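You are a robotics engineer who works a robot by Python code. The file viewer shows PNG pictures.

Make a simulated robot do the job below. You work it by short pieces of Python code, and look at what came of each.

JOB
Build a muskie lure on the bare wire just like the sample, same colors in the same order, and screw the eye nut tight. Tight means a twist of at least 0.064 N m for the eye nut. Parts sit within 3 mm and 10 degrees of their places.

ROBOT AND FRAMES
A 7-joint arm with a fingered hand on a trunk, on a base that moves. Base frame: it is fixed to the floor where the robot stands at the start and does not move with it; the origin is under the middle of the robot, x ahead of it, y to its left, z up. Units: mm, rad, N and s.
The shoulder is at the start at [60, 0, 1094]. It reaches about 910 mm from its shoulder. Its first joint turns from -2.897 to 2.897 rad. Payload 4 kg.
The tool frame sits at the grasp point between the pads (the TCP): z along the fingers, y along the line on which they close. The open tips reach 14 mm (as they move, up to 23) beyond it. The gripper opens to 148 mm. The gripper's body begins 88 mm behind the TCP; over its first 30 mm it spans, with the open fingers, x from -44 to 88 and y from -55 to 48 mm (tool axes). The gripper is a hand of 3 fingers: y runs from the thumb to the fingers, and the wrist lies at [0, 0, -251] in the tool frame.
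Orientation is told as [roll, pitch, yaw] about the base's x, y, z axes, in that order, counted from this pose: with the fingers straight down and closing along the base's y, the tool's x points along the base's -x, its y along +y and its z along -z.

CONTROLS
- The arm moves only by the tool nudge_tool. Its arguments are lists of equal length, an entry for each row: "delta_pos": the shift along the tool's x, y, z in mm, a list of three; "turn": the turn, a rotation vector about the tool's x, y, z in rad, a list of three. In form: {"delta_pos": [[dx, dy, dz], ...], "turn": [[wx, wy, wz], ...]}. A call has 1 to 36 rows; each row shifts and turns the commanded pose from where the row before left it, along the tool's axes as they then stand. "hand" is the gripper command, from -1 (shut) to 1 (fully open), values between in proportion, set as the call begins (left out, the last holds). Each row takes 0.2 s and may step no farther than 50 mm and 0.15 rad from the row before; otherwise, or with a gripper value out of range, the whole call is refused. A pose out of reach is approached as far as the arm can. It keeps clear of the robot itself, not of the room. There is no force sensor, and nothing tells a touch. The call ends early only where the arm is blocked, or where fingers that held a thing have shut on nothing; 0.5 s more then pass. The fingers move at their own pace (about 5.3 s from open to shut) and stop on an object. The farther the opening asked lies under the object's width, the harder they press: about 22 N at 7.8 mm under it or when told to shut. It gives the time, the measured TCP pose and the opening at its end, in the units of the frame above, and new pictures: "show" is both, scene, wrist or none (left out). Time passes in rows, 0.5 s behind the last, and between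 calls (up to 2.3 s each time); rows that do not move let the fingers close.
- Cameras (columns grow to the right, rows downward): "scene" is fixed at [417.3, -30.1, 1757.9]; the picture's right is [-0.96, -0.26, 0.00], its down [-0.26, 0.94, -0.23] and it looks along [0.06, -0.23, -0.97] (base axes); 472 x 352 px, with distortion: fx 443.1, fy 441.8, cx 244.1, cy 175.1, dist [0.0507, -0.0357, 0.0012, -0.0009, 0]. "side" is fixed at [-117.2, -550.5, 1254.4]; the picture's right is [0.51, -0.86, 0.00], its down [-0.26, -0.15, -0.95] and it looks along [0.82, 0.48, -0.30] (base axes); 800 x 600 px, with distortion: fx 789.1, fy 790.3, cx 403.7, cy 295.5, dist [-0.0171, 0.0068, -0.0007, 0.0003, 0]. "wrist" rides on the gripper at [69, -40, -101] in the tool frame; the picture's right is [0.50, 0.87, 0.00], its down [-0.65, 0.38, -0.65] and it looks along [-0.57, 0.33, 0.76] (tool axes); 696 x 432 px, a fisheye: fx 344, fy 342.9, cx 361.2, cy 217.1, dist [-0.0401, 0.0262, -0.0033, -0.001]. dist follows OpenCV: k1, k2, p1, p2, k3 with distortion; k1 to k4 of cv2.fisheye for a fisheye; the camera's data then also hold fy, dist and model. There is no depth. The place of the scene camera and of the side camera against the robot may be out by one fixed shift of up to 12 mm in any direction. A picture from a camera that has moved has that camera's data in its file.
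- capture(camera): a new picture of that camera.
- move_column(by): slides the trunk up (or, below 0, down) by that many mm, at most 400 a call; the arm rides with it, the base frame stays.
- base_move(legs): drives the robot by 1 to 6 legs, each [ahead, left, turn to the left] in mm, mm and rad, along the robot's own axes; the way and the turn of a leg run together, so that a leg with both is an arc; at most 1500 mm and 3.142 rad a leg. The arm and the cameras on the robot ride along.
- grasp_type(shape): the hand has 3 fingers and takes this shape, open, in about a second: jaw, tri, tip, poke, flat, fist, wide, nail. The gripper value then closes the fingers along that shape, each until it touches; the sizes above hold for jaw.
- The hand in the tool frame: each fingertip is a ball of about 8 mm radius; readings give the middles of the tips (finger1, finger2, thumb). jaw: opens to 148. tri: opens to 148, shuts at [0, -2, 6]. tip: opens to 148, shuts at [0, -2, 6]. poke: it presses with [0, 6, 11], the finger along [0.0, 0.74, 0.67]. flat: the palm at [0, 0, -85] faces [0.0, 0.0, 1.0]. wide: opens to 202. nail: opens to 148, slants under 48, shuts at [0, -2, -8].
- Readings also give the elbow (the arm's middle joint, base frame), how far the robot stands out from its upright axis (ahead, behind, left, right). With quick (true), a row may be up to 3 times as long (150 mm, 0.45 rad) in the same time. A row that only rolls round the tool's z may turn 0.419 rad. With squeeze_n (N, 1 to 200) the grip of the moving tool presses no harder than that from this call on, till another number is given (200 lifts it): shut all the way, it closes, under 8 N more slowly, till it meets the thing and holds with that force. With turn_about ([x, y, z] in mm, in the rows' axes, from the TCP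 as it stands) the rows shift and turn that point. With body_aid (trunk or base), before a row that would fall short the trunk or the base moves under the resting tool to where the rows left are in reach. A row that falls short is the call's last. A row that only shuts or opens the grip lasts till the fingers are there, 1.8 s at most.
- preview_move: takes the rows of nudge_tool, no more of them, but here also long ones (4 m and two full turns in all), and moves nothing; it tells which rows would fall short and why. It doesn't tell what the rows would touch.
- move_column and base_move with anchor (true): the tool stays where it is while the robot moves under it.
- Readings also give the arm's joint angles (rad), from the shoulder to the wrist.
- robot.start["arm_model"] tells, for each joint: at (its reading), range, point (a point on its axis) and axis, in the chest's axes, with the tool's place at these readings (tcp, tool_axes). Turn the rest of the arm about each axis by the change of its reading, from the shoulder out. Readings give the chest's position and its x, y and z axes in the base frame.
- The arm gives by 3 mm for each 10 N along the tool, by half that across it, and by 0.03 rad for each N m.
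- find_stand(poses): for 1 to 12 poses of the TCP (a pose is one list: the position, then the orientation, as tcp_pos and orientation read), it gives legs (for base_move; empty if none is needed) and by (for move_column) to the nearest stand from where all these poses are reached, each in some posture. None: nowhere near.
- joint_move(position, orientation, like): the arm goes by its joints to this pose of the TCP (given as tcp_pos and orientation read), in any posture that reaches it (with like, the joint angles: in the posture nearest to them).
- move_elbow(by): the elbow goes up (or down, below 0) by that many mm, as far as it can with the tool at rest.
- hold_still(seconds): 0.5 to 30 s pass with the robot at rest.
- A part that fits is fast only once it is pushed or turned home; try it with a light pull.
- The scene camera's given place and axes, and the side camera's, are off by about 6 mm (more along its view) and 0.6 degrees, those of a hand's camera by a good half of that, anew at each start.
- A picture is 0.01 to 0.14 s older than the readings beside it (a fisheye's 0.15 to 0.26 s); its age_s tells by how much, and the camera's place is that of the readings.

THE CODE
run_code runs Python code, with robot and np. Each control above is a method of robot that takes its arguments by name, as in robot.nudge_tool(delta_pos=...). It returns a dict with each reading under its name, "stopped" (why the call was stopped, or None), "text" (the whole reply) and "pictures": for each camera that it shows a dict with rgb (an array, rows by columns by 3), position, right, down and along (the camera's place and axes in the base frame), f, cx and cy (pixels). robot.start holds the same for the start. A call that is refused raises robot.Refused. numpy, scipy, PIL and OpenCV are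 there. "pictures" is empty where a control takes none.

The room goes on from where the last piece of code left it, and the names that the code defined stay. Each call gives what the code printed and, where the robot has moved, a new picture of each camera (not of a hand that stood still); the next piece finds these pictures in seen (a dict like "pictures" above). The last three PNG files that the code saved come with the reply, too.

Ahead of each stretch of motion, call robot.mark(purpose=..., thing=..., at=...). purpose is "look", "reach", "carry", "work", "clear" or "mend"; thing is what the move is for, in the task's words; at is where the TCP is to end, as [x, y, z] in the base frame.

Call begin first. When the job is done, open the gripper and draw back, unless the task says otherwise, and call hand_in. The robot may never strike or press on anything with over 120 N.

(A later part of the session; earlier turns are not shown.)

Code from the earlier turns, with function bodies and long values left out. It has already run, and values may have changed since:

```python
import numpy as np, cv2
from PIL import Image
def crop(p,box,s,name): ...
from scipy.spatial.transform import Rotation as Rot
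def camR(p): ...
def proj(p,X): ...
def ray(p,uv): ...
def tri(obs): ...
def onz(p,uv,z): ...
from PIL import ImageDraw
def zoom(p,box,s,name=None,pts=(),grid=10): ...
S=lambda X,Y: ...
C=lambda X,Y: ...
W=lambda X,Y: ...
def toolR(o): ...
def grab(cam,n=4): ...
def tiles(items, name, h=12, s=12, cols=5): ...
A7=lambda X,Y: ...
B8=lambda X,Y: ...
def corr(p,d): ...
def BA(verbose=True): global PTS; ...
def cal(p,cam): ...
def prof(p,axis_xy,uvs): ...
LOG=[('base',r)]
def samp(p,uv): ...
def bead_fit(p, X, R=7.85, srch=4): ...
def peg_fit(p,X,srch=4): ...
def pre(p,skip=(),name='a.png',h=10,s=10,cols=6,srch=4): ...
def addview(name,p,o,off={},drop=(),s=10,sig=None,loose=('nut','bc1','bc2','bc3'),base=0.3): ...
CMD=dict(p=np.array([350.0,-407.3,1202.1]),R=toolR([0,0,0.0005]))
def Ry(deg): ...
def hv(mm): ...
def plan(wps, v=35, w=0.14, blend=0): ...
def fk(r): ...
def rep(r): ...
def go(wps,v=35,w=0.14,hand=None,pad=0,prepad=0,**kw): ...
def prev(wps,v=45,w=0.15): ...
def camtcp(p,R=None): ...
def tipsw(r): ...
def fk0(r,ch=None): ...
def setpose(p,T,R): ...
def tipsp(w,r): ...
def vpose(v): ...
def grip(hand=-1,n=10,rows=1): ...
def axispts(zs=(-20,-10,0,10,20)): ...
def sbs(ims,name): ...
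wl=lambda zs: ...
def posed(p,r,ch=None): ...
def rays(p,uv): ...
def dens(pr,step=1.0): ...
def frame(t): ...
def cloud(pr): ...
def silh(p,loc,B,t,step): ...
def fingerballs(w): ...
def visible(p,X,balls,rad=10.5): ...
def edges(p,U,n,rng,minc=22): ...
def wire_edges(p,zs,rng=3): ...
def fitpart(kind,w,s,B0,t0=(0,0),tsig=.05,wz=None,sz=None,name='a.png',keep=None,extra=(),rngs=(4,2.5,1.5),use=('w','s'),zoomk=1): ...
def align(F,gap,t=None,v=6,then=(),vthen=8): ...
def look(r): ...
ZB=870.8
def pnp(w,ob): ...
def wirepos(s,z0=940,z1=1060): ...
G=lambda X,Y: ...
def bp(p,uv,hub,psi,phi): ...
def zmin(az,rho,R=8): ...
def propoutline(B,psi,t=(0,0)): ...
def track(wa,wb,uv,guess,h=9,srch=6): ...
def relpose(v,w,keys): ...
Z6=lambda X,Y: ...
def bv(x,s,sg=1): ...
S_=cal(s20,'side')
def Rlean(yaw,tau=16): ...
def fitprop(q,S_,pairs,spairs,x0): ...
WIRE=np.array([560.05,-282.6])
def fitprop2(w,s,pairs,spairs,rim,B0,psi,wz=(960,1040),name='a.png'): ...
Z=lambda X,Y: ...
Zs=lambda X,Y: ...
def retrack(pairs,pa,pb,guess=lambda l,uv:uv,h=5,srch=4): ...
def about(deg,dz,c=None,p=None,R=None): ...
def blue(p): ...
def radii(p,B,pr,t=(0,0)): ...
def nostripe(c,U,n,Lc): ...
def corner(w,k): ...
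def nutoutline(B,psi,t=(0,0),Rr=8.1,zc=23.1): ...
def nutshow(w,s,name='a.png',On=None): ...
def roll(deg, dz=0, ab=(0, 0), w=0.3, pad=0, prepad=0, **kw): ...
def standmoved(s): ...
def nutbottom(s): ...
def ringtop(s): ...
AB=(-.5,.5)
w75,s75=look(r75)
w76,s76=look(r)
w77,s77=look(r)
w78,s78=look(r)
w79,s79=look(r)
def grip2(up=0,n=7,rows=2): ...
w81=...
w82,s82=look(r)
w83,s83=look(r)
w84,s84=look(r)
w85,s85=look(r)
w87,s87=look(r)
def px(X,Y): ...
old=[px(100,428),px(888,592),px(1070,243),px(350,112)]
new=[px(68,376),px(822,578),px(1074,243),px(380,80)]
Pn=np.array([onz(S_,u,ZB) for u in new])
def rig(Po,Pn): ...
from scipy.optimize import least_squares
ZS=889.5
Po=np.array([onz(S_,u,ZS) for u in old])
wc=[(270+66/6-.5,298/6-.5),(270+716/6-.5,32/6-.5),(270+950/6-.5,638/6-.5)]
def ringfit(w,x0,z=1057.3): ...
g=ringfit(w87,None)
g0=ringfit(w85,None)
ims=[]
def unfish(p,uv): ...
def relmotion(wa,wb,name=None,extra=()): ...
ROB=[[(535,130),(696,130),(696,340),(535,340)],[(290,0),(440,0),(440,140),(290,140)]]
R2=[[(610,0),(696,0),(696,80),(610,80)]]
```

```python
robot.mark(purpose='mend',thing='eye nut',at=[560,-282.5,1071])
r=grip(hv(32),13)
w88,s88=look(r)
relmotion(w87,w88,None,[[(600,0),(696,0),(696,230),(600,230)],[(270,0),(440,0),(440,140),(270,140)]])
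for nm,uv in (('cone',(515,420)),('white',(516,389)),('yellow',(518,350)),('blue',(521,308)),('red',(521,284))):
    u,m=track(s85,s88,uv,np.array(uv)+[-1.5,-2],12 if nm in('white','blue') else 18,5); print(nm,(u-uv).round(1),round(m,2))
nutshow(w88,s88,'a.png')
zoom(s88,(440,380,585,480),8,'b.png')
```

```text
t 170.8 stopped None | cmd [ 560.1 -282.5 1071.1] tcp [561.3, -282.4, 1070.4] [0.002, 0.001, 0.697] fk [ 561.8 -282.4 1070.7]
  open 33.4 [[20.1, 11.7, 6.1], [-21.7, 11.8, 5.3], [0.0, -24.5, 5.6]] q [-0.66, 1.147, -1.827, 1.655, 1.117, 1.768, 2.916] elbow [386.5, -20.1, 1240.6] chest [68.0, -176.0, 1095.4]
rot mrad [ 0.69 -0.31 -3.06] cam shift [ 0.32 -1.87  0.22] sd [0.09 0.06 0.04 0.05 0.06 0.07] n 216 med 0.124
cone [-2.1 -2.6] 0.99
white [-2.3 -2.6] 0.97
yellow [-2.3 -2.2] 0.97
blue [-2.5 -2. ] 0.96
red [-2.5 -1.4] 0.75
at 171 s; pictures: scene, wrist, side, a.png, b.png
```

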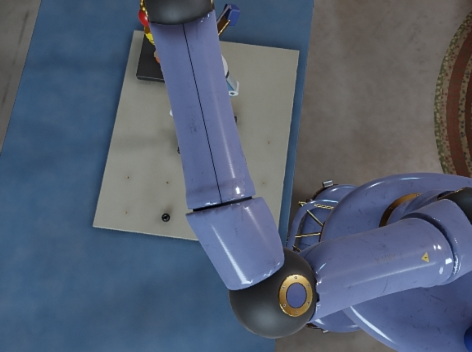

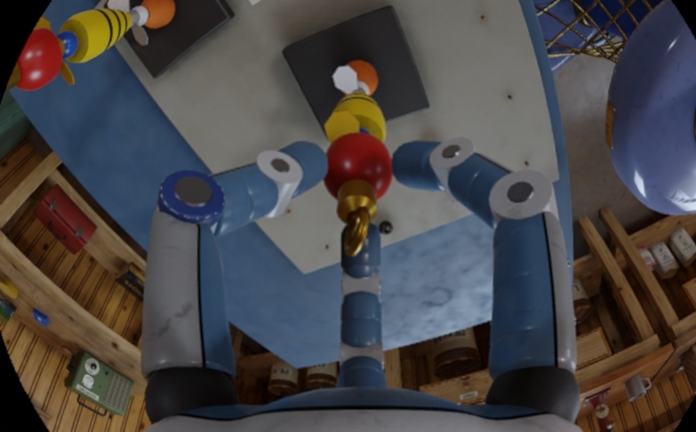

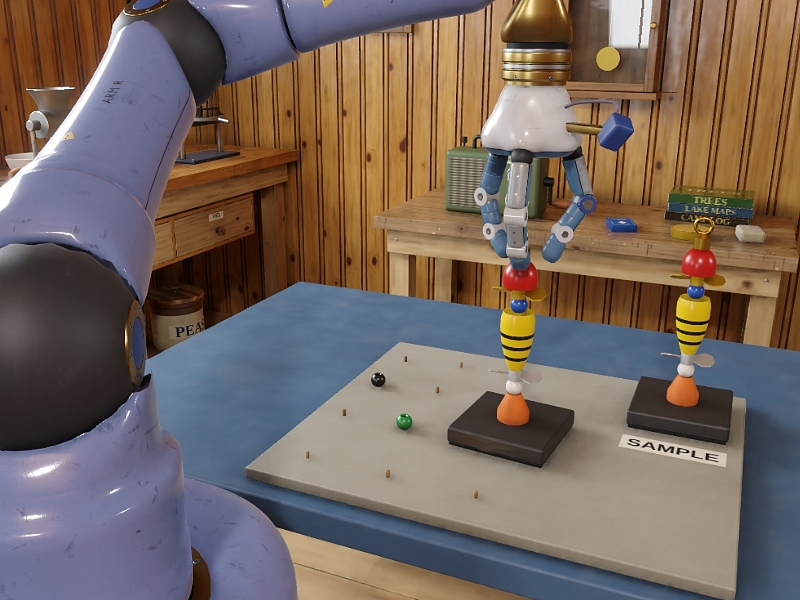

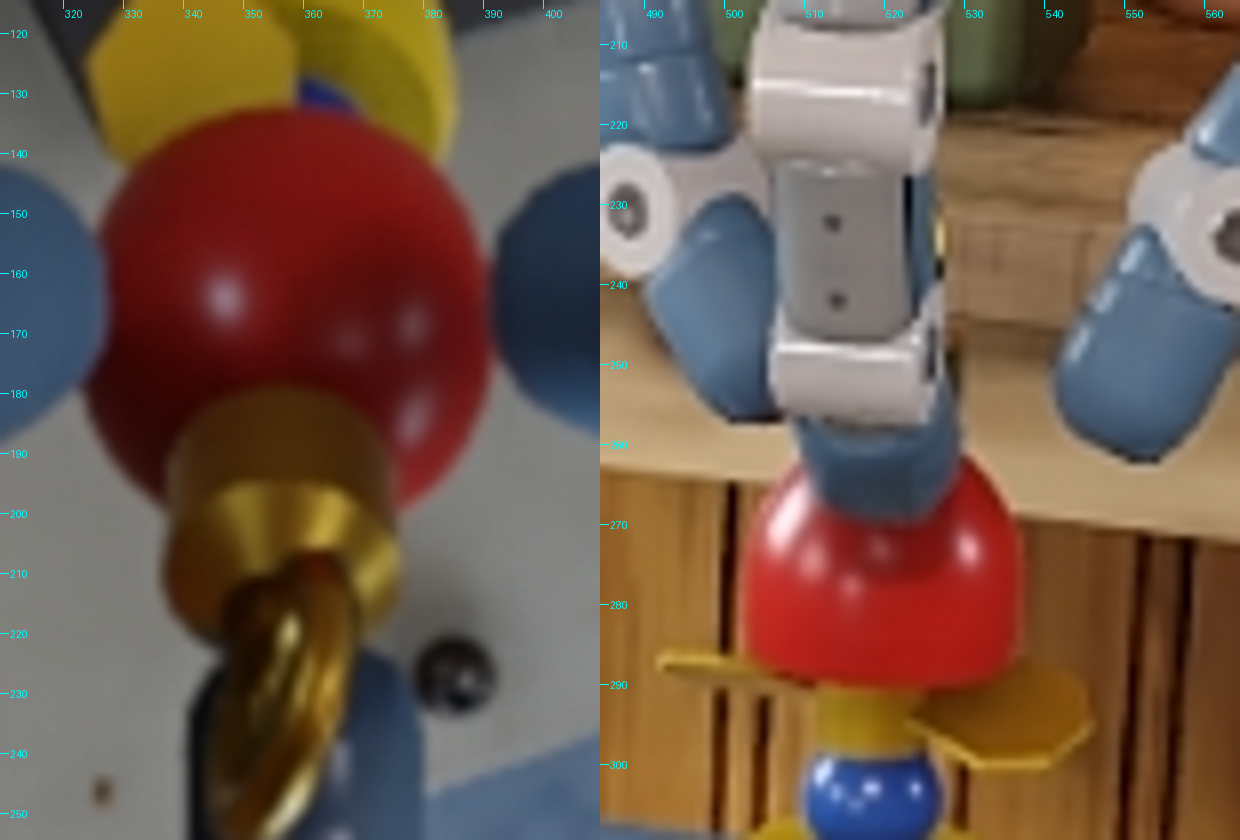

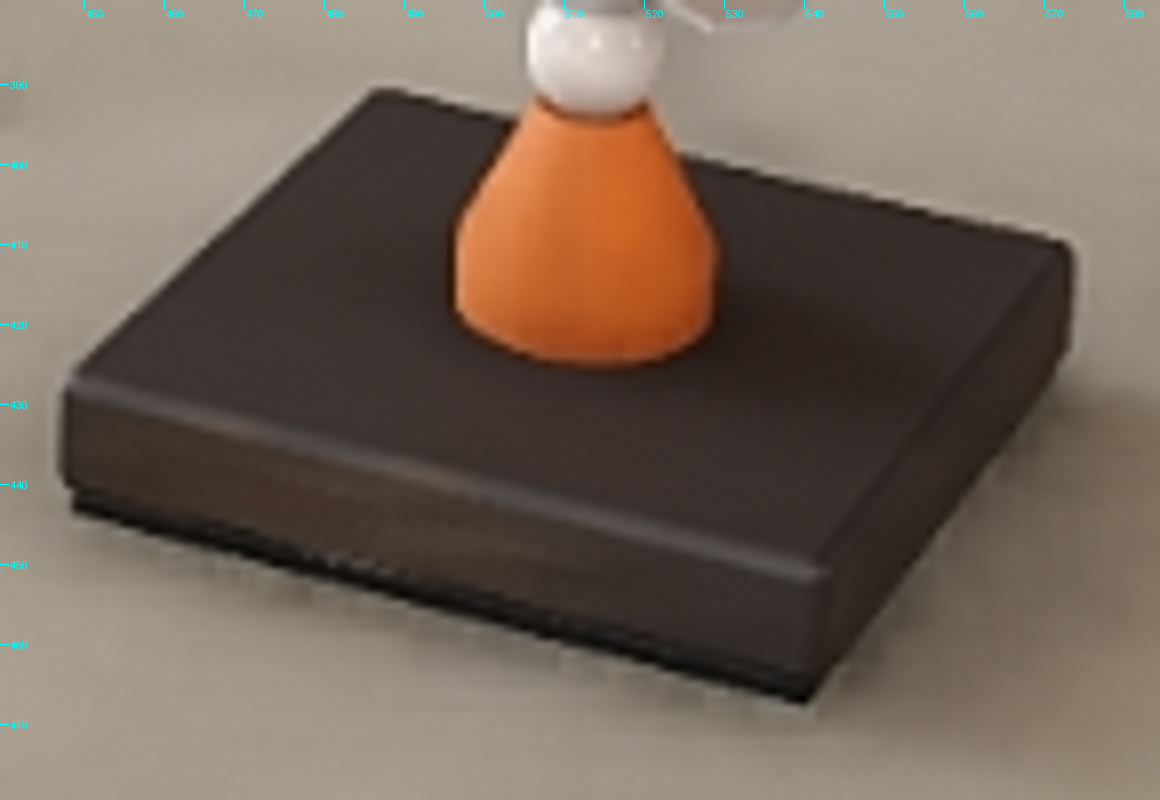

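```python
WIRE2=WIRE+np.array([4.7,4.4])
R=Ry(-230); A=np.array([AB[0],AB[1],0]); p=np.r_[WIRE2+[-.3,.6],1071.3]-R@A
print(p, Rot.from_matrix(CMD['R'].T@R).as_rotvec())
robot.mark(purpose='work',thing='eye nut',at=p.round(1).tolist())
r=go([(p,R)],v=35,w=0.14,pad=1)
w89,s89=look(r)
On=nutoutline(np.r_[WIRE2,1057.0],46)
sbs([zoom(w89,(315,145,405,260),6,pts=proj(w89,On)),zoom(s89,(498,212,548,298),8,pts=proj(S_,On))],'a.png')
sbs([zoom(s82,(503,215,545,300),9),zoom(s89,(501,213,543,298),9),zoom(s89,(681,208,719,285),10)],'b.png')
```

```text
[ 565.15441603 -277.66162842 1071.3       ] [ 0.          0.         -1.57079633]
t 173.7 stopped None | cmd [ 565.2 -277.7 1071.3] tcp [566.6, -277.6, 1070.1] [0.003, -0.001, 2.268] fk [ 565.5 -277.1 1070.2]
  open 33.7 [[21.7, 12.6, 6.3], [-21.2, 12.6, 4.6], [0.0, -24.5, 5.6]] q [-0.703, 0.925, -1.623, 1.639, 0.922, 1.574, 1.492] elbow [359.8, -33.2, 1297.3] chest [67.3, -175.9, 1094.3]
at 174 s; pictures: scene, wrist, side, a.png, b.png
```

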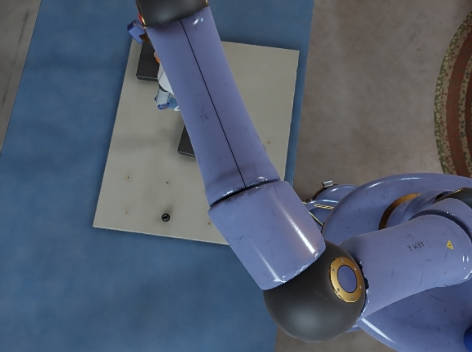

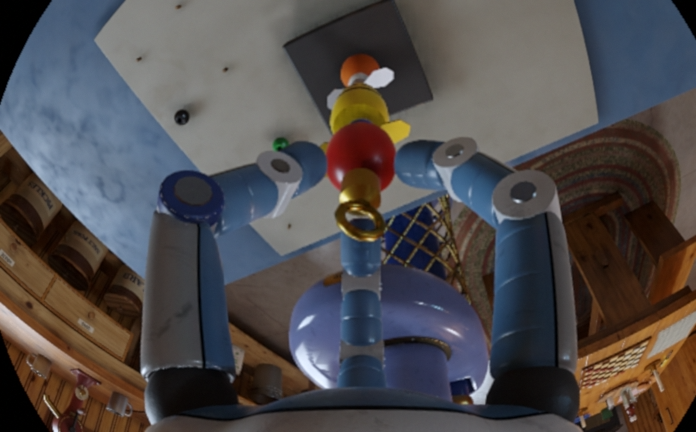

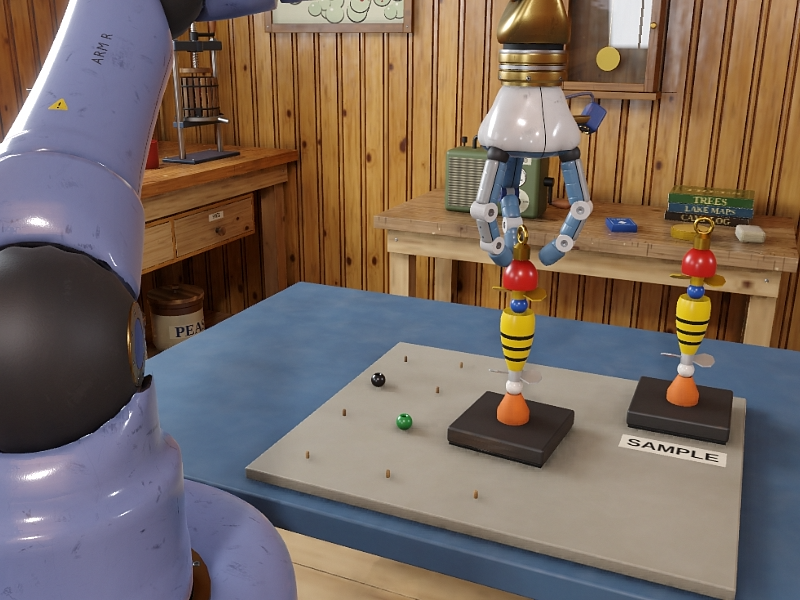

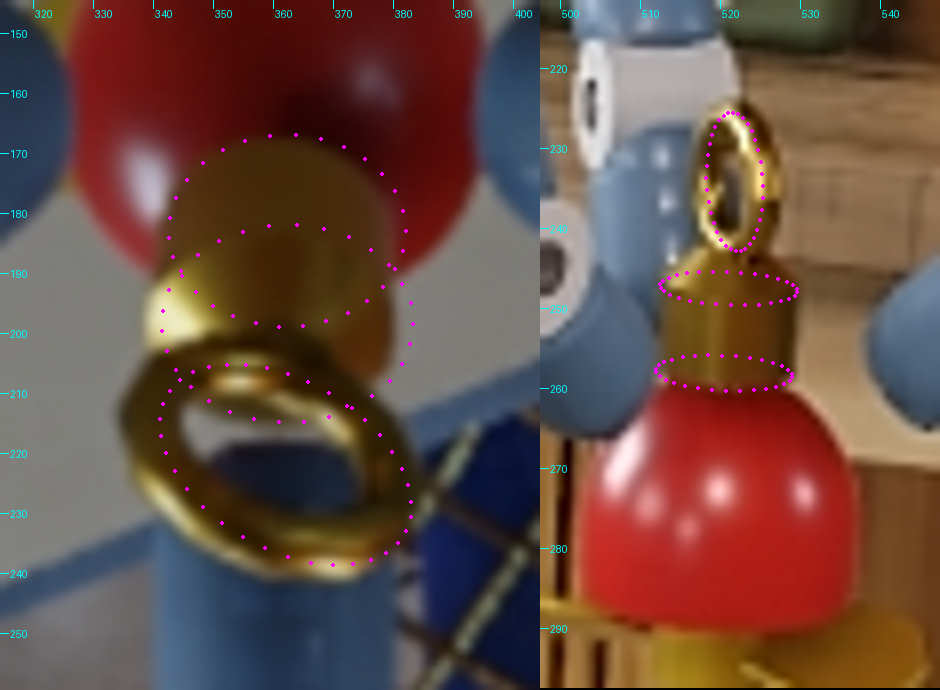

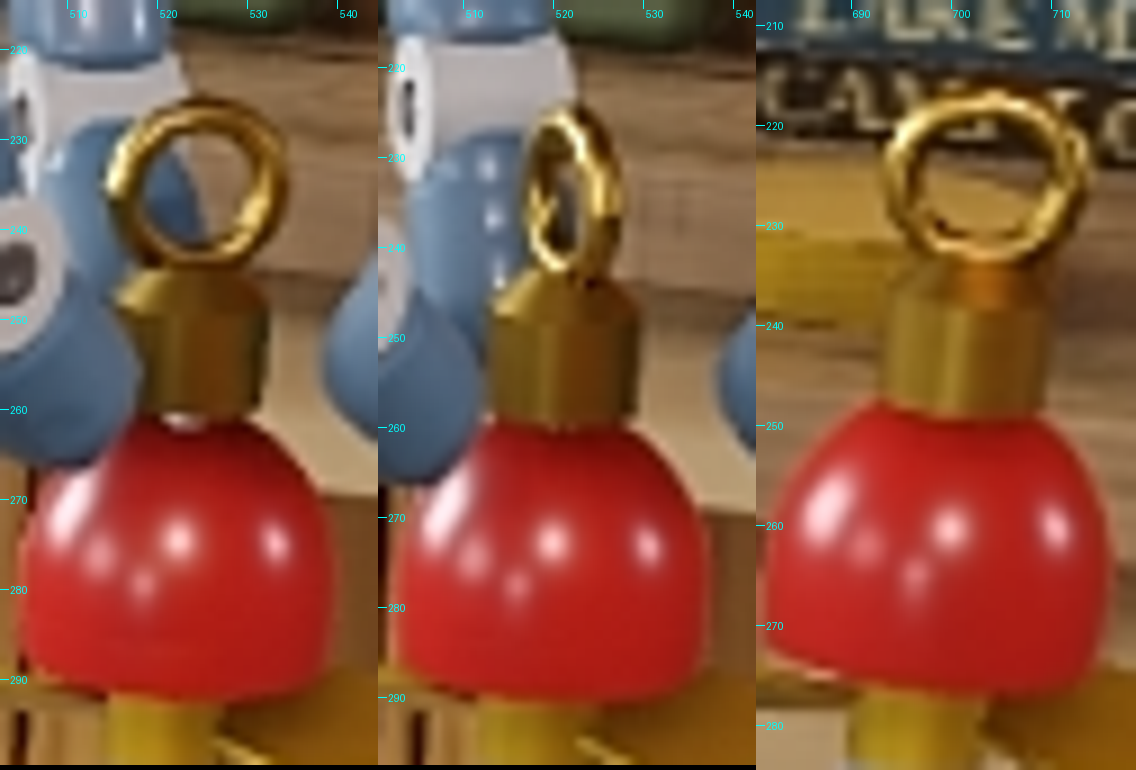

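```python
p=CMD['p']+CMD['R']@np.array([-.4,-.6,0])
r=go([(p,None)],hand=-1,squeeze_n=12,pad=4)
w90,s90=look(r)
def stand2(s,ref=None):
    ref=s89 if ref is None else ref; out=[]
    for uv in ((449,428),(541,453),(572,411),(488,392),(539,465),(518.5,306)):
        u,m=track(ref,s,uv,uv,6,7); out.append(((u-uv).round(1).tolist(),round(m,2)))
    print('stand',out)
stand2(s90)
RB=[[(280,190),(500,190),(500,400),(280,400)],[(270,0),(440,0),(440,140),(270,140)]]
relmotion(w89,w90,None,RB)
sbs([zoom(w89,(320,145,400,255),6),zoom(w90,(320,145,400,255),6),zoom(s90,(498,213,545,298),8)],'a.png')
```

```text
t 176.1 stopped None | cmd [ 565.4 -277.  1071.3] tcp [566.9, -277.5, 1069.7] [0.003, -0.001, 2.267] fk [ 565.7 -277.5 1070.1]
  open 12.7 [[11.6, 6.0, 6.7], [-12.4, 6.8, 4.6], [0.8, -12.2, 4.5]] q [-0.703, 0.925, -1.623, 1.639, 0.922, 1.573, 1.494] elbow [359.8, -33.2, 1297.3] chest [67.4, -176.1, 1094.3]
stand [([0.0, 0.0], 1.0), ([0.0, 0.0], 0.99), ([0.0, 0.0], 1.0), ([0.0, 0.0], 1.0), ([0.0, 0.0], 1.0), ([0.0, 0.0], 0.99)]
rot mrad [ 0.42 -0.17 30.26] cam shift [1.27 2.26 0.26] sd [0.13 0.22 0.11 0.18 0.22 0.22] n 277 med 0.209
at 176 s; pictures: scene, wrist, side, a.png
```

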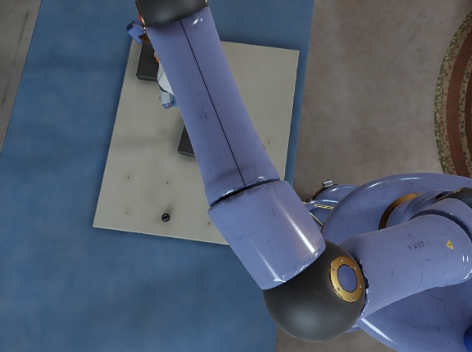

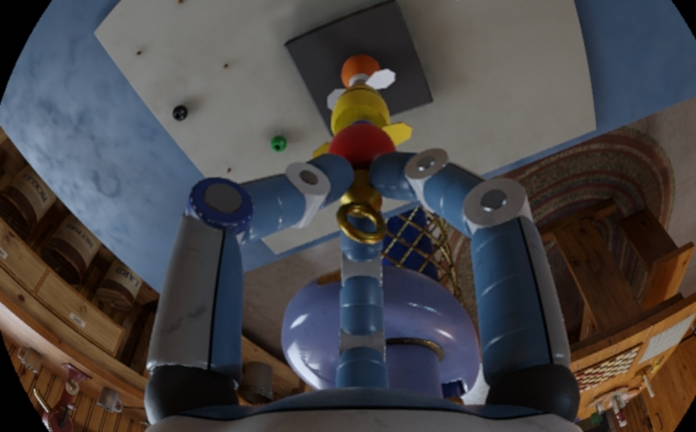

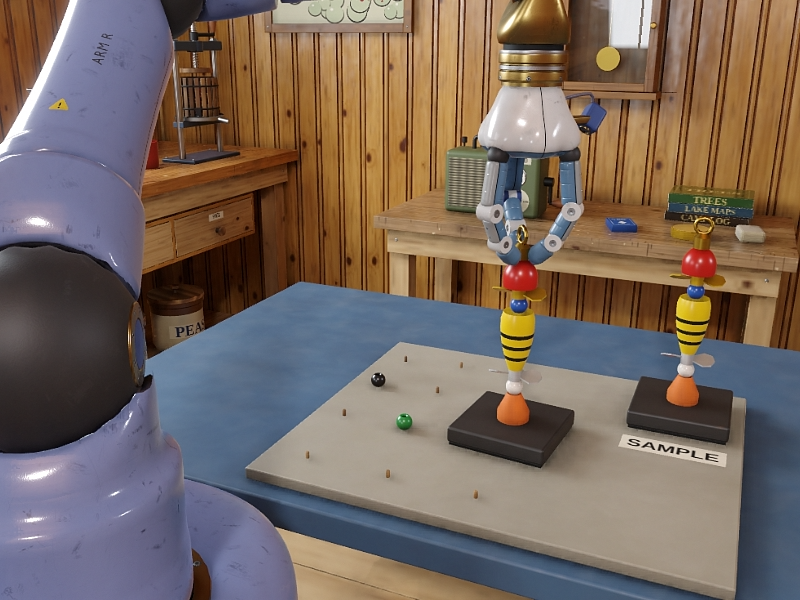

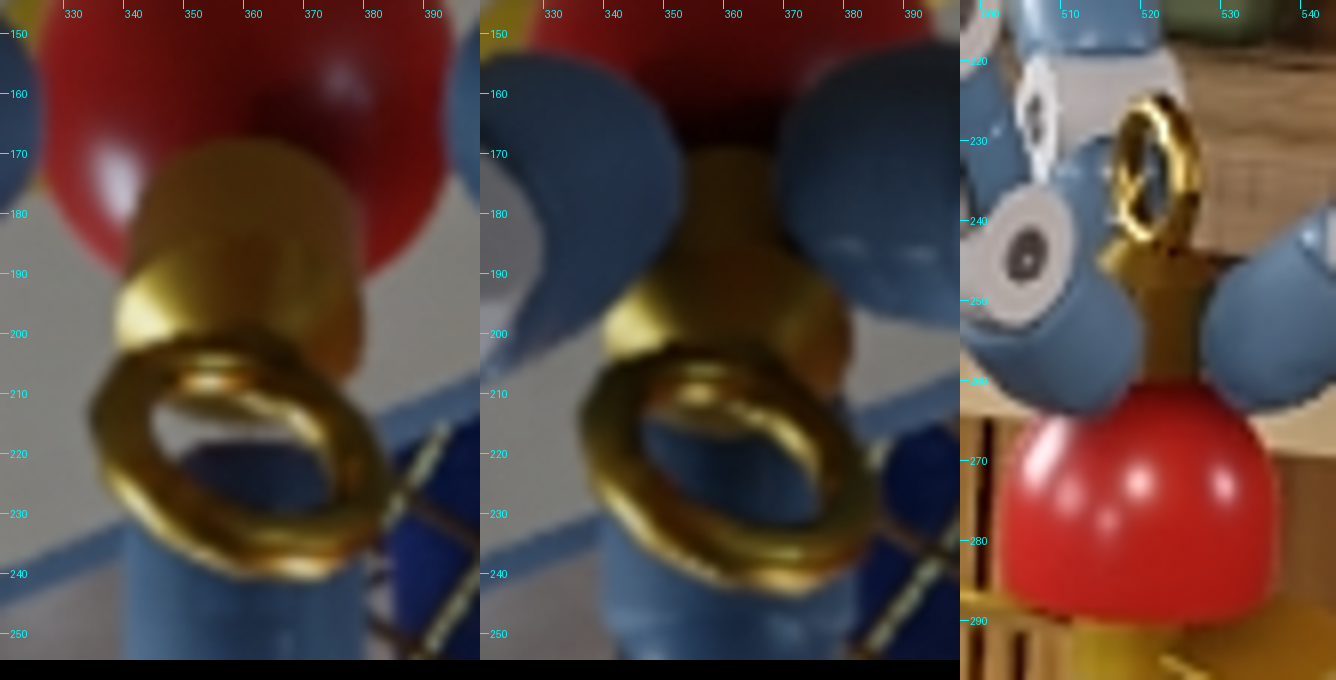

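```python
r=roll(20,0.4,(-.4,.3),w=.1,pad=2)
w91,s91=look(r)
stand2(s91)
sbs([zoom(w90,(320,145,400,255),6),zoom(w91,(320,145,400,255),6)],'a.png')
sbs([zoom(s90,(488,213,550,305),9),zoom(s91,(488,213,550,305),9)],'b.png')
```

```text
t 178.2 stopped None | cmd [ 565.3 -277.1 1070.9] tcp [567.1, -277.9, 1070.0] [0.001, 0.0, 1.924] fk [ 566.1 -277.4 1070.1]
  open 11.8 [[11.6, 6.0, 6.7], [-10.8, 8.5, 5.2], [0.8, -12.2, 4.5]] q [-0.698, 0.983, -1.674, 1.637, 0.974, 1.62, 1.803] elbow [362.0, -28.9, 1284.5] chest [67.1, -176.3, 1094.6]
stand [([0.0, 0.0], 1.0), ([0.0, 0.0], 0.99), ([0.0, 0.0], 1.0), ([0.0, 0.0], 1.0), ([0.0, 0.0], 1.0), ([0.0, 0.0], 0.99)]
at 178 s; pictures: scene, wrist, side, a.png, b.png
```

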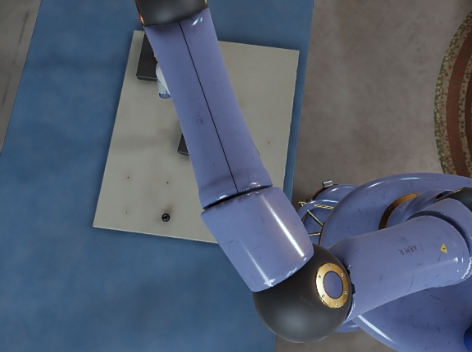

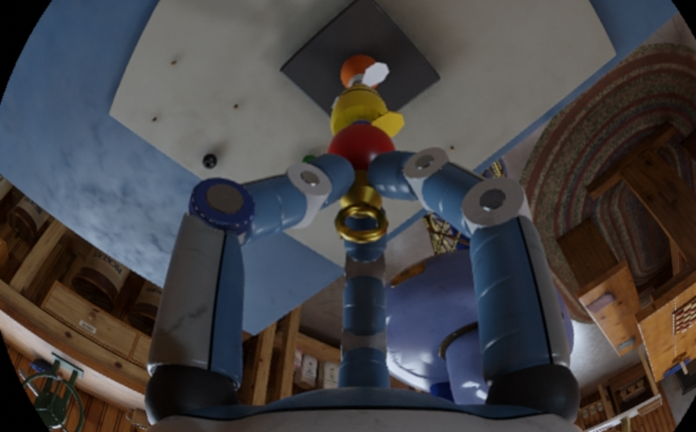

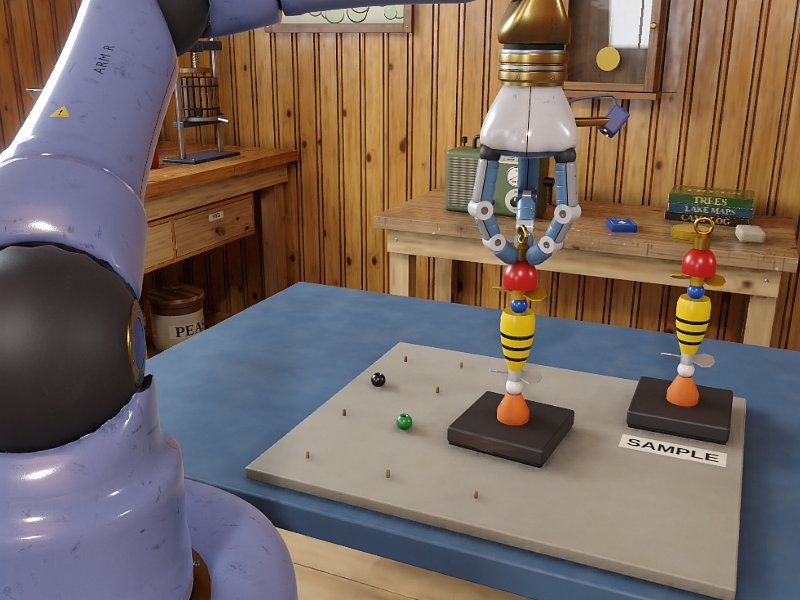

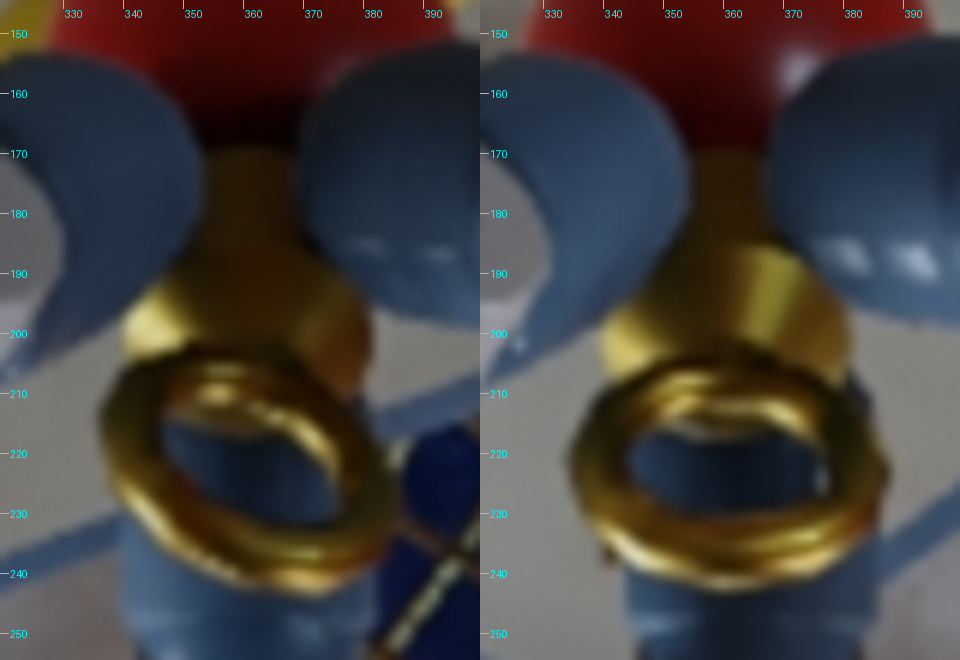

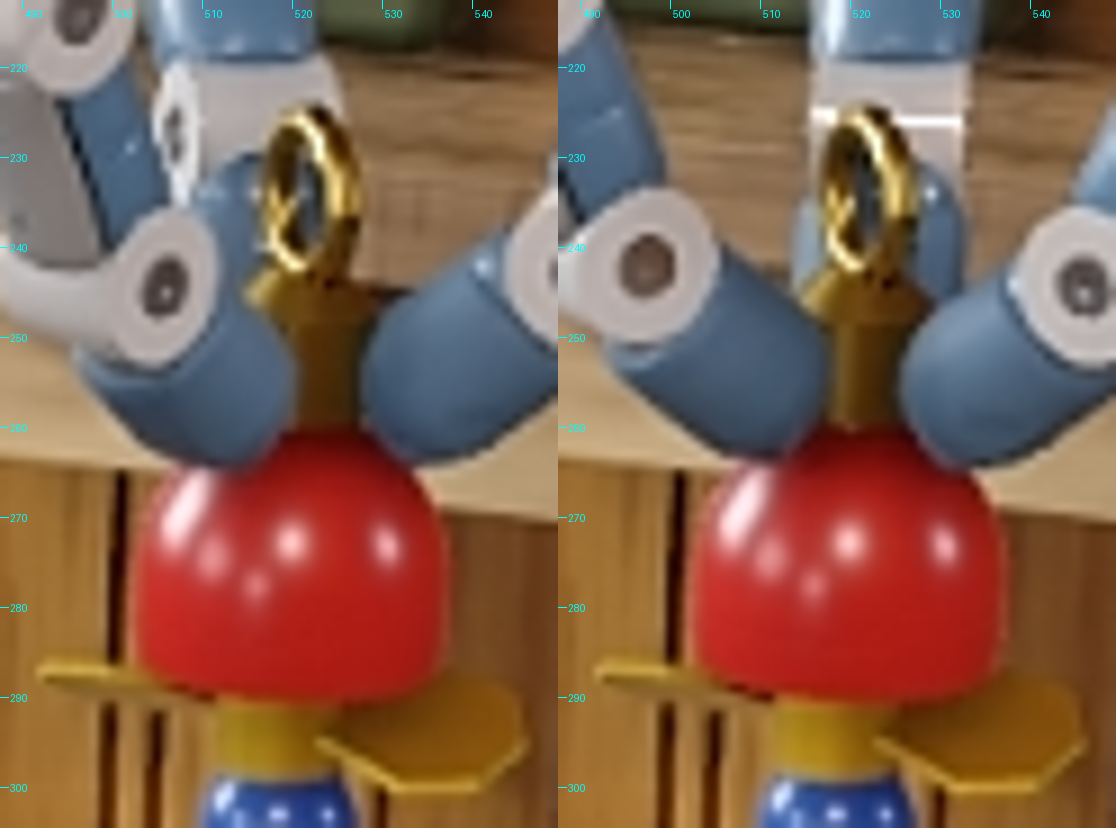

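```python
w92,s92=look(r)
relmotion(w91,w92,None,RB)
# warp w91 by the commanded roll into w90's view, then fit the remainder
def warp_to(wa,wb,dR):
    # dR: rotation (world) of camera b against camera a; far-field warp
    yy,xx=np.mgrid[:432,:696]; uv=np.c_[xx.ravel(),yy.ravel()].astype(float)+1e-6
    Rc=camR(wa); d=unfish(wa,uv)@Rc; db=d@dR   # rays in b's un-rotated world axes
    q=dict(wa); q['position']=np.zeros(3); m=proj(q,db).astype(np.float32).reshape(432,696,2)
    out=dict(wa); out['f32']=cv2.remap(wb['f32'],m[...,0],m[...,1],cv2.INTER_CUBIC).clip(0,255); out['rgb']=out['f32'].astype(np.uint8); return out
wb=warp_to(w90,w92,Rot.from_euler('z',-20,degrees=True).as_matrix())
sbs([Image.fromarray(w90['rgb']),Image.fromarray(wb['rgb'])],'a.png')
for k,rr in LOG[-14:]:
    c=rr['cmd'][1]; yc=np.arctan2(-c[0,1],c[1,1]); T,Rf=fk0(rr,np.array(rr['chest position'])); yf=np.arctan2(-Rf[0,1],Rf[1,1])
    print(k,round(rr['time'],1) if 'time' in rr else '', 'yaw err mrad read',round(((rr['orientation'][2]-yc+np.pi)%(2*np.pi)-np.pi)*1e3,1),'fk',round(((yf-yc+np.pi)%(2*np.pi)-np.pi)*1e3,1))
```

```text
rot mrad [ 0. -0.  0.] cam shift [ 0.01 -0.    0.01] sd [0.01 0.01 0.   0.01 0.01 0.01] n 327 med 0.014
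roll  yaw err mrad read 0.5 fk 3.2
grip  yaw err mrad read -1.5 fk -0.9
roll  yaw err mrad read -4.7 fk -4.3
roll  yaw err mrad read 0.5 fk 0.8
grip  yaw err mrad read 0.5 fk -0.3
roll  yaw err mrad read -2.7 fk -4.7
roll  yaw err mrad read 1.5 fk 2.2
grip  yaw err mrad read -2.5 fk -2.9
roll  yaw err mrad read -3.7 fk -5.3
roll  yaw err mrad read 3.9 fk 1.7
grip  yaw err mrad read -1.1 fk 2.3
go  yaw err mrad read -0.9 fk -2.1
go  yaw err mrad read -1.9 fk -4.1
roll  yaw err mrad read 4.1 fk 4.3
at 178 s; pictures: a.png
```

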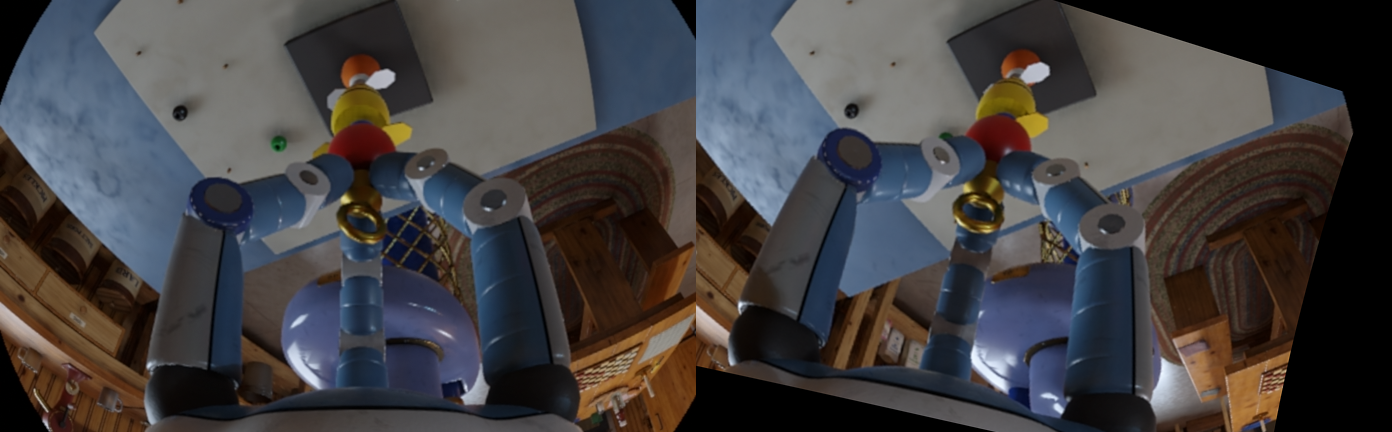

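```python
robot.mark(purpose='clear',thing='eye nut',at=CMD['p'].round(1).tolist())
r=grip(hv(36),12)
w93,s93=look(r)
RB2=[[(380,200),(590,200),(590,400),(380,400)],[(270,0),(440,0),(440,140),(270,140)]]
relmotion(w92,w93,'b.png',RB2); stand2(s93)
sbs([zoom(s89,(498,213,545,300),9),zoom(s92,(498,213,545,300),9),zoom(s93,(498,213,545,300),9)],'a.png')
```

```text
t 179.6 stopped None | cmd [ 565.3 -277.1 1070.9] tcp [566.8, -277.9, 1070.7] [0.002, 0.0, 1.92] fk [ 566.7 -276.6 1071.4]
  open 36.7 [[21.8, 12.6, 6.3], [-23.4, 13.1, 4.5], [0.7, -25.2, 6.0]] q [-0.698, 0.983, -1.676, 1.634, 0.974, 1.623, 1.808] elbow [362.0, -28.9, 1284.5] chest [67.3, -175.9, 1094.7]
rot mrad [ 0.19  0.07 -2.33] cam shift [0.75 0.98 0.95] sd [0.08 0.09 0.06 0.09 0.11 0.1 ] n 298 med 0.129
stand [([-0.2, 0.0], 1.0), ([-0.2, 0.0], 0.99), ([0.0, 0.0], 1.0), ([0.0, 0.0], 1.0), ([-0.2, 0.0], 1.0), ([-0.2, 0.0], 0.99)]
at 180 s; pictures: scene, wrist, side, b.png, a.png
```

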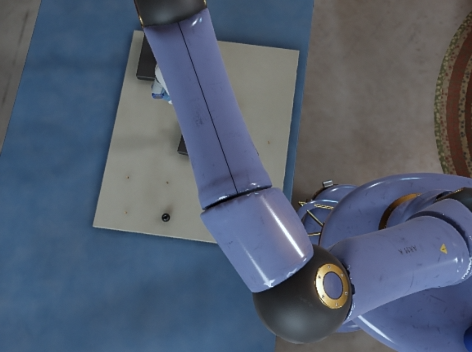

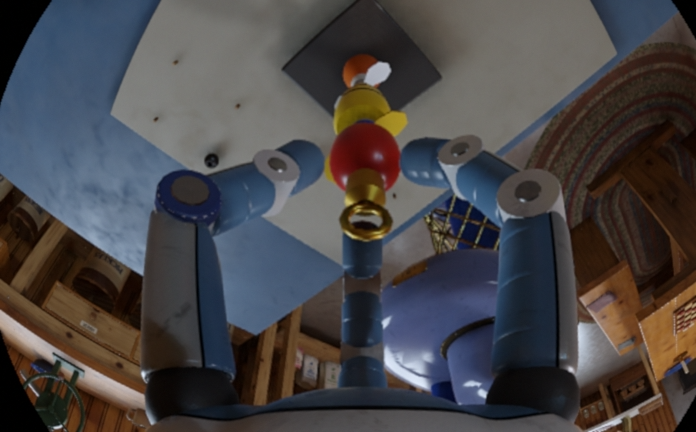

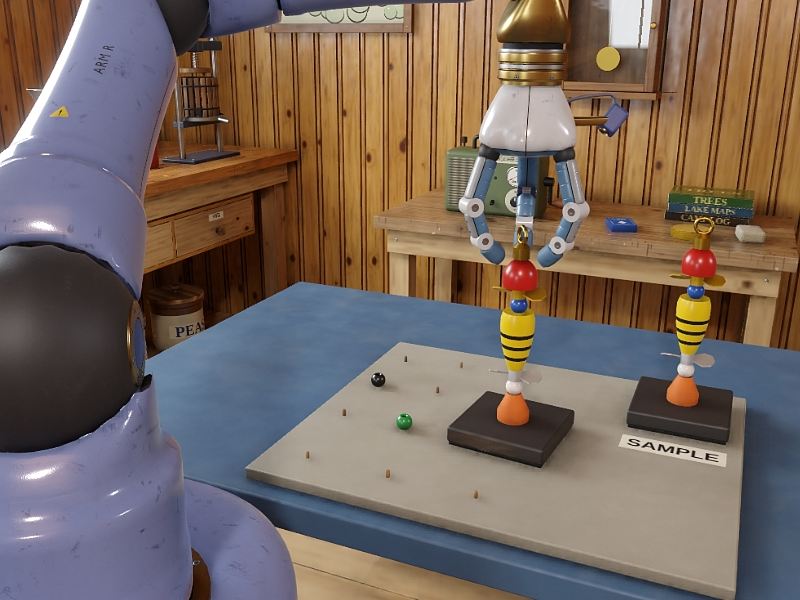

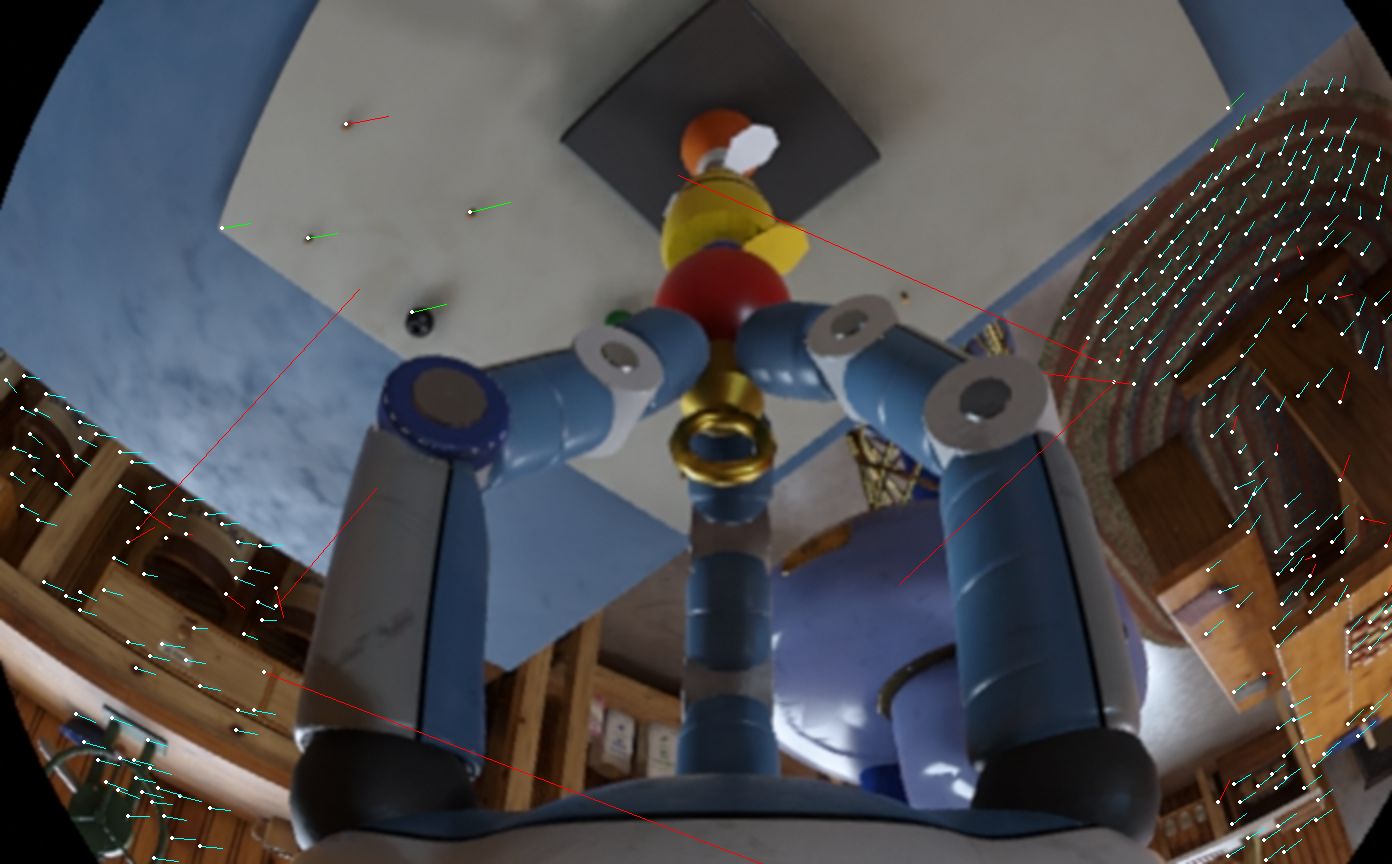

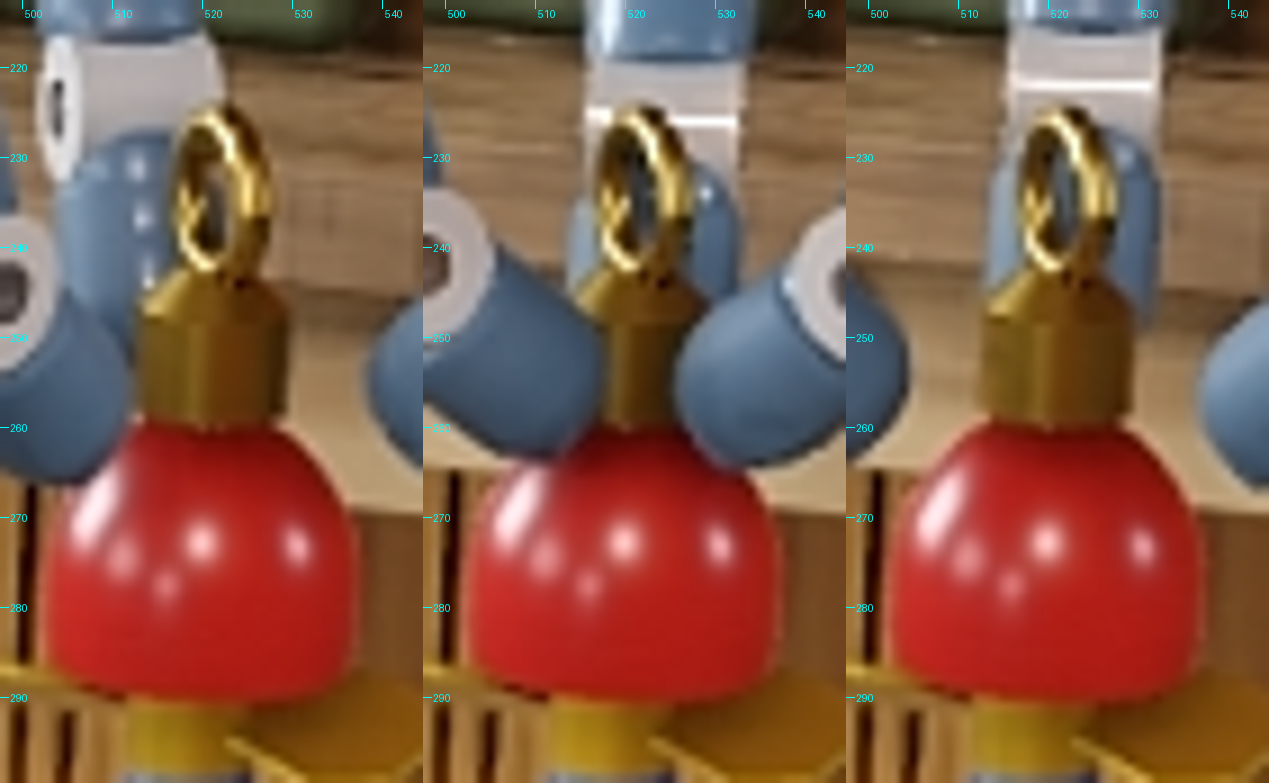

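```python
names=sorted([k for k in globals() if k[0]=='w' and k[1:].isdigit() and isinstance(globals()[k],dict) and 'r' in globals()[k] and 'f32' in globals()[k]],key=lambda k:int(k[1:]))
idx={id(rr):i for i,(k,rr) in enumerate(LOG)}
for a,b in zip(names,names[1:]):
    wa,wb=globals()[a],globals()[b]; ra,rb=wa['r'],wb['r']
    if ra is rb or 'cmd' not in ra or 'cmd' not in rb: continue
    dp=np.linalg.norm(ra['cmd'][0]-rb['cmd'][0]); dr=Rot.from_matrix(ra['cmd'][1].T@rb['cmd'][1]).magnitude()
    if dp<3.5 and dr<1e-4:
        i=idx.get(id(ra)); pr=Rot.from_matrix(ra['cmd'][1]@LOG[i-1][1]['cmd'][1].T).as_rotvec()[2] if i and 'cmd' in LOG[i-1][1] else np.nan
        print(a,b,'dp',round(dp,1),'prev yaw move',round(float(pr),2),'open',ra.get('opening'),rb.get('opening'),end=' | '); relmotion(wa,wb)
```

```text
w4 w5 dp 2.6 prev yaw move 0.0 open 45.3 45.2 | rot mrad [-0.55 -1.18  0.56] cam shift [-0.55 -0.66 -0.67] sd [0.32 0.29 0.21 0.09 0.1  0.08] n 103 med 0.284
w10 w11 dp 0.0 prev yaw move 0.0 open 26.1 35.7 | rot mrad [-0.91  0.43 -0.07] cam shift [-1.01 -0.29 -1.66] sd [0.08 0.05 0.05 0.04 0.04 0.05] n 266 med 0.107
w13 w14 dp 0.0 prev yaw move 0.0 open 29.1 14.9 | rot mrad [ 0.62 -0.76  0.28] cam shift [-0.53  0.64 -0.77] sd [0.19 0.12 0.11 0.04 0.05 0.05] n 231 med 0.221
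w17 w18 dp 0.0 prev yaw move 0.0 open 14.6 31.7 | rot mrad [-0.01 -1.19 -0.25] cam shift [-0.12 -0.05 -0.47] sd [0.09 0.06 0.05 0.04 0.05 0.05] n 242 med 0.112
w22 w23 dp 1.9 prev yaw move 0.0 open 27.1 26.6 | rot mrad [ 0.49 -0.41  0.44] cam shift [-0.23  0.07 -0.96] sd [0.25 0.2  0.15 0.1  0.08 0.09] n 148 med 0.304
w23 w24 dp 0.0 prev yaw move 0.0 open 26.6 15.7 | rot mrad [-0.38  0.48 -0.23] cam shift [ 0.15 -0.7  -2.53] sd [0.4  0.33 0.25 0.22 0.16 0.17] n 135 med 0.426
w30 w31 dp 0.0 prev yaw move -0.09 open 14.4 31.7 | rot mrad [ 0.9 -1.6  0.5] cam shift [-0.07 -0.07 -0.28] sd [0.07 0.05 0.04 0.04 0.04 0.04] n 311 med 0.114
w33 w34 dp 0.0 prev yaw move 0.0 open 46.7 27.6 | rot mrad [ 0.   -0.15  0.08] cam shift [ 0.22  0.09 -0.54] sd [0.15 0.13 0.08 0.06 0.05 0.07] n 112 med 0.153
w37 w38 dp 0.0 prev yaw move 0.0 open 28.0 44.7 | rot mrad [ 0.16 -2.07 -0.51] cam shift [-0.21  0.06 -1.3 ] sd [0.12 0.09 0.07 0.08 0.05 0.07] n 244 med 0.135
w41 w42 dp 0.8 prev yaw move 0.0 open 28.2 14.0 | rot mrad [0.7  0.2  0.15] cam shift [-0.56 -0.02 -1.13] sd [0.31 0.3  0.17 0.11 0.11 0.11] n 56 med 0.234
w48 w49 dp 1.5 prev yaw move 0.0 open 27.9 27.7 | rot mrad [-0.8   0.26  0.16] cam shift [-1.03 -0.19 -0.09] sd [0.09 0.09 0.07 0.05 0.04 0.04] n 99 med 0.12
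w49 w50 dp 0.0 prev yaw move 0.0 open 27.7 14.6 | rot mrad [ 0.78 -0.5   0.05] cam shift [ 0.03 -0.04 -1.61] sd [0.25 0.21 0.12 0.1  0.06 0.08] n 96 med 0.23
w57 w58 dp 0.0 prev yaw move 0.0 open 47.7 29.3 | rot mrad [ 0.06 -0.81  0.3 ] cam shift [-0.2   0.37 -0.15] sd [0.13 0.1  0.07 0.05 0.06 0.06] n 69 med 0.125
w64 w65 dp 0.0 prev yaw move 0.0 open 30.1 12.1 | rot mrad [-0.01 -0.54  0.75] cam shift [ 0.05  0.2  -0.04] sd [0.08 0.15 0.08 0.03 0.05 0.07] n 108 med 0.127
w68 w69 dp 3.2 prev yaw move 0.0 open 12.0 12.0 | rot mrad [-0.78  0.65  0.89] cam shift [ 0.36  0.25 -4.31] sd [0.19 0.26 0.13 0.1  0.15 0.27] n 180 med 0.208
w69 w70 dp 2.0 prev yaw move 0.0 open 12.0 11.9 | rot mrad [ 0.68 -1.94 -0.72] cam shift [-0.17 -0.2  -1.14] sd [0.1  0.17 0.07 0.07 0.07 0.11] n 175 med 0.153
w73 w74 dp 0.0 prev yaw move -1.05 open 26.7 10.7 | rot mrad [ 0.1  -1.18 10.23] cam shift [ 0.56 -1.09 -0.23] sd [0.13 0.18 0.1  0.08 0.09 0.13] n 189 med 0.186
w76 w77 dp 0.0 prev yaw move -1.05 open 24.2 9.9 | rot mrad [-0.01  0.05 -3.85] cam shift [-0.35  0.6   0.02] sd [0.09 0.12 0.07 0.06 0.05 0.07] n 201 med 0.144
w79 w80 dp 1.2 prev yaw move -1.05 open 25.3 8.7 | rot mrad [-0.14 -0.45  0.44] cam shift [-0.05  0.16  1.41] sd [0.08 0.13 0.05 0.06 0.06 0.08] n 193 med 0.127
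w82 w83 dp 0.0 prev yaw move -1.05 open 25.3 10.0 | rot mrad [ 0.25  0.43 -2.9 ] cam shift [ 0.65  0.8  -0.17] sd [0.1  0.12 0.07 0.06 0.06 0.09] n 206 med 0.154
w87 w88 dp 0.0 prev yaw move -0.52 open 10.0 33.4 | rot mrad [ 0.7  -0.33 -3.04] cam shift [ 0.34 -1.86  0.19] sd [0.09 0.05 0.05 0.05 0.06 0.07] n 261 med 0.133
w89 w90 dp 0.7 prev yaw move 1.57 open 33.7 12.7 | rot mrad [ 0.39 -0.1  30.33] cam shift [1.39 2.43 0.22] sd [0.13 0.22 0.11 0.16 0.23 0.24] n 280 med 0.21
w92 w93 dp 0.0 prev yaw move -0.35 open 11.8 36.7 | rot mrad [ 0.14  0.07 -2.3 ] cam shift [0.77 1.08 0.97] sd [0.08 0.09 0.06 0.08 0.11 0.1 ] n 318 med 0.141
at 180 s; pictures: none, as the robot has not moved
```

```python
p=CMD['p']+np.array([-.7,-.9,-.4])
robot.mark(purpose='work',thing='eye nut',at=p.round(1).tolist())
r=go([(p,None)],hand=-1,squeeze_n=20,pad=5)
w94,s94=look(r)
stand2(s94); relmotion(w93,w94,None,RB2)
sbs([zoom(w92,(320,145,400,255),6),zoom(w94,(320,145,400,255),6),zoom(s94,(498,213,545,298),8)],'a.png')
```

```text
t 181.3 stopped None | cmd [ 564.6 -278.  1070.5] tcp [565.1, -278.4, 1069.6] [0.002, 0.0, 1.92] fk [ 565.7 -278.  1069.7]
  open 11.0 [[10.0, 7.1, 5.9], [-12.6, 6.9, 4.6], [0.0, -11.4, 5.0]] q [-0.696, 0.983, -1.674, 1.639, 0.974, 1.62, 1.803] elbow [362.0, -28.9, 1284.5] chest [67.4, -176.0, 1094.6]
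stand [([-0.2, 0.0], 1.0), ([-0.2, 0.0], 0.99), ([0.0, 0.0], 1.0), ([0.0, 0.0], 1.0), ([-0.2, 0.0], 1.0), ([-0.2, 0.0], 0.99)]
rot mrad [ 0.06  0.17 -0.29] cam shift [-1.06 -1.15 -0.75] sd [0.06 0.07 0.04 0.06 0.1  0.08] n 311 med 0.089
at 181 s; pictures: scene, wrist, side, a.png
```

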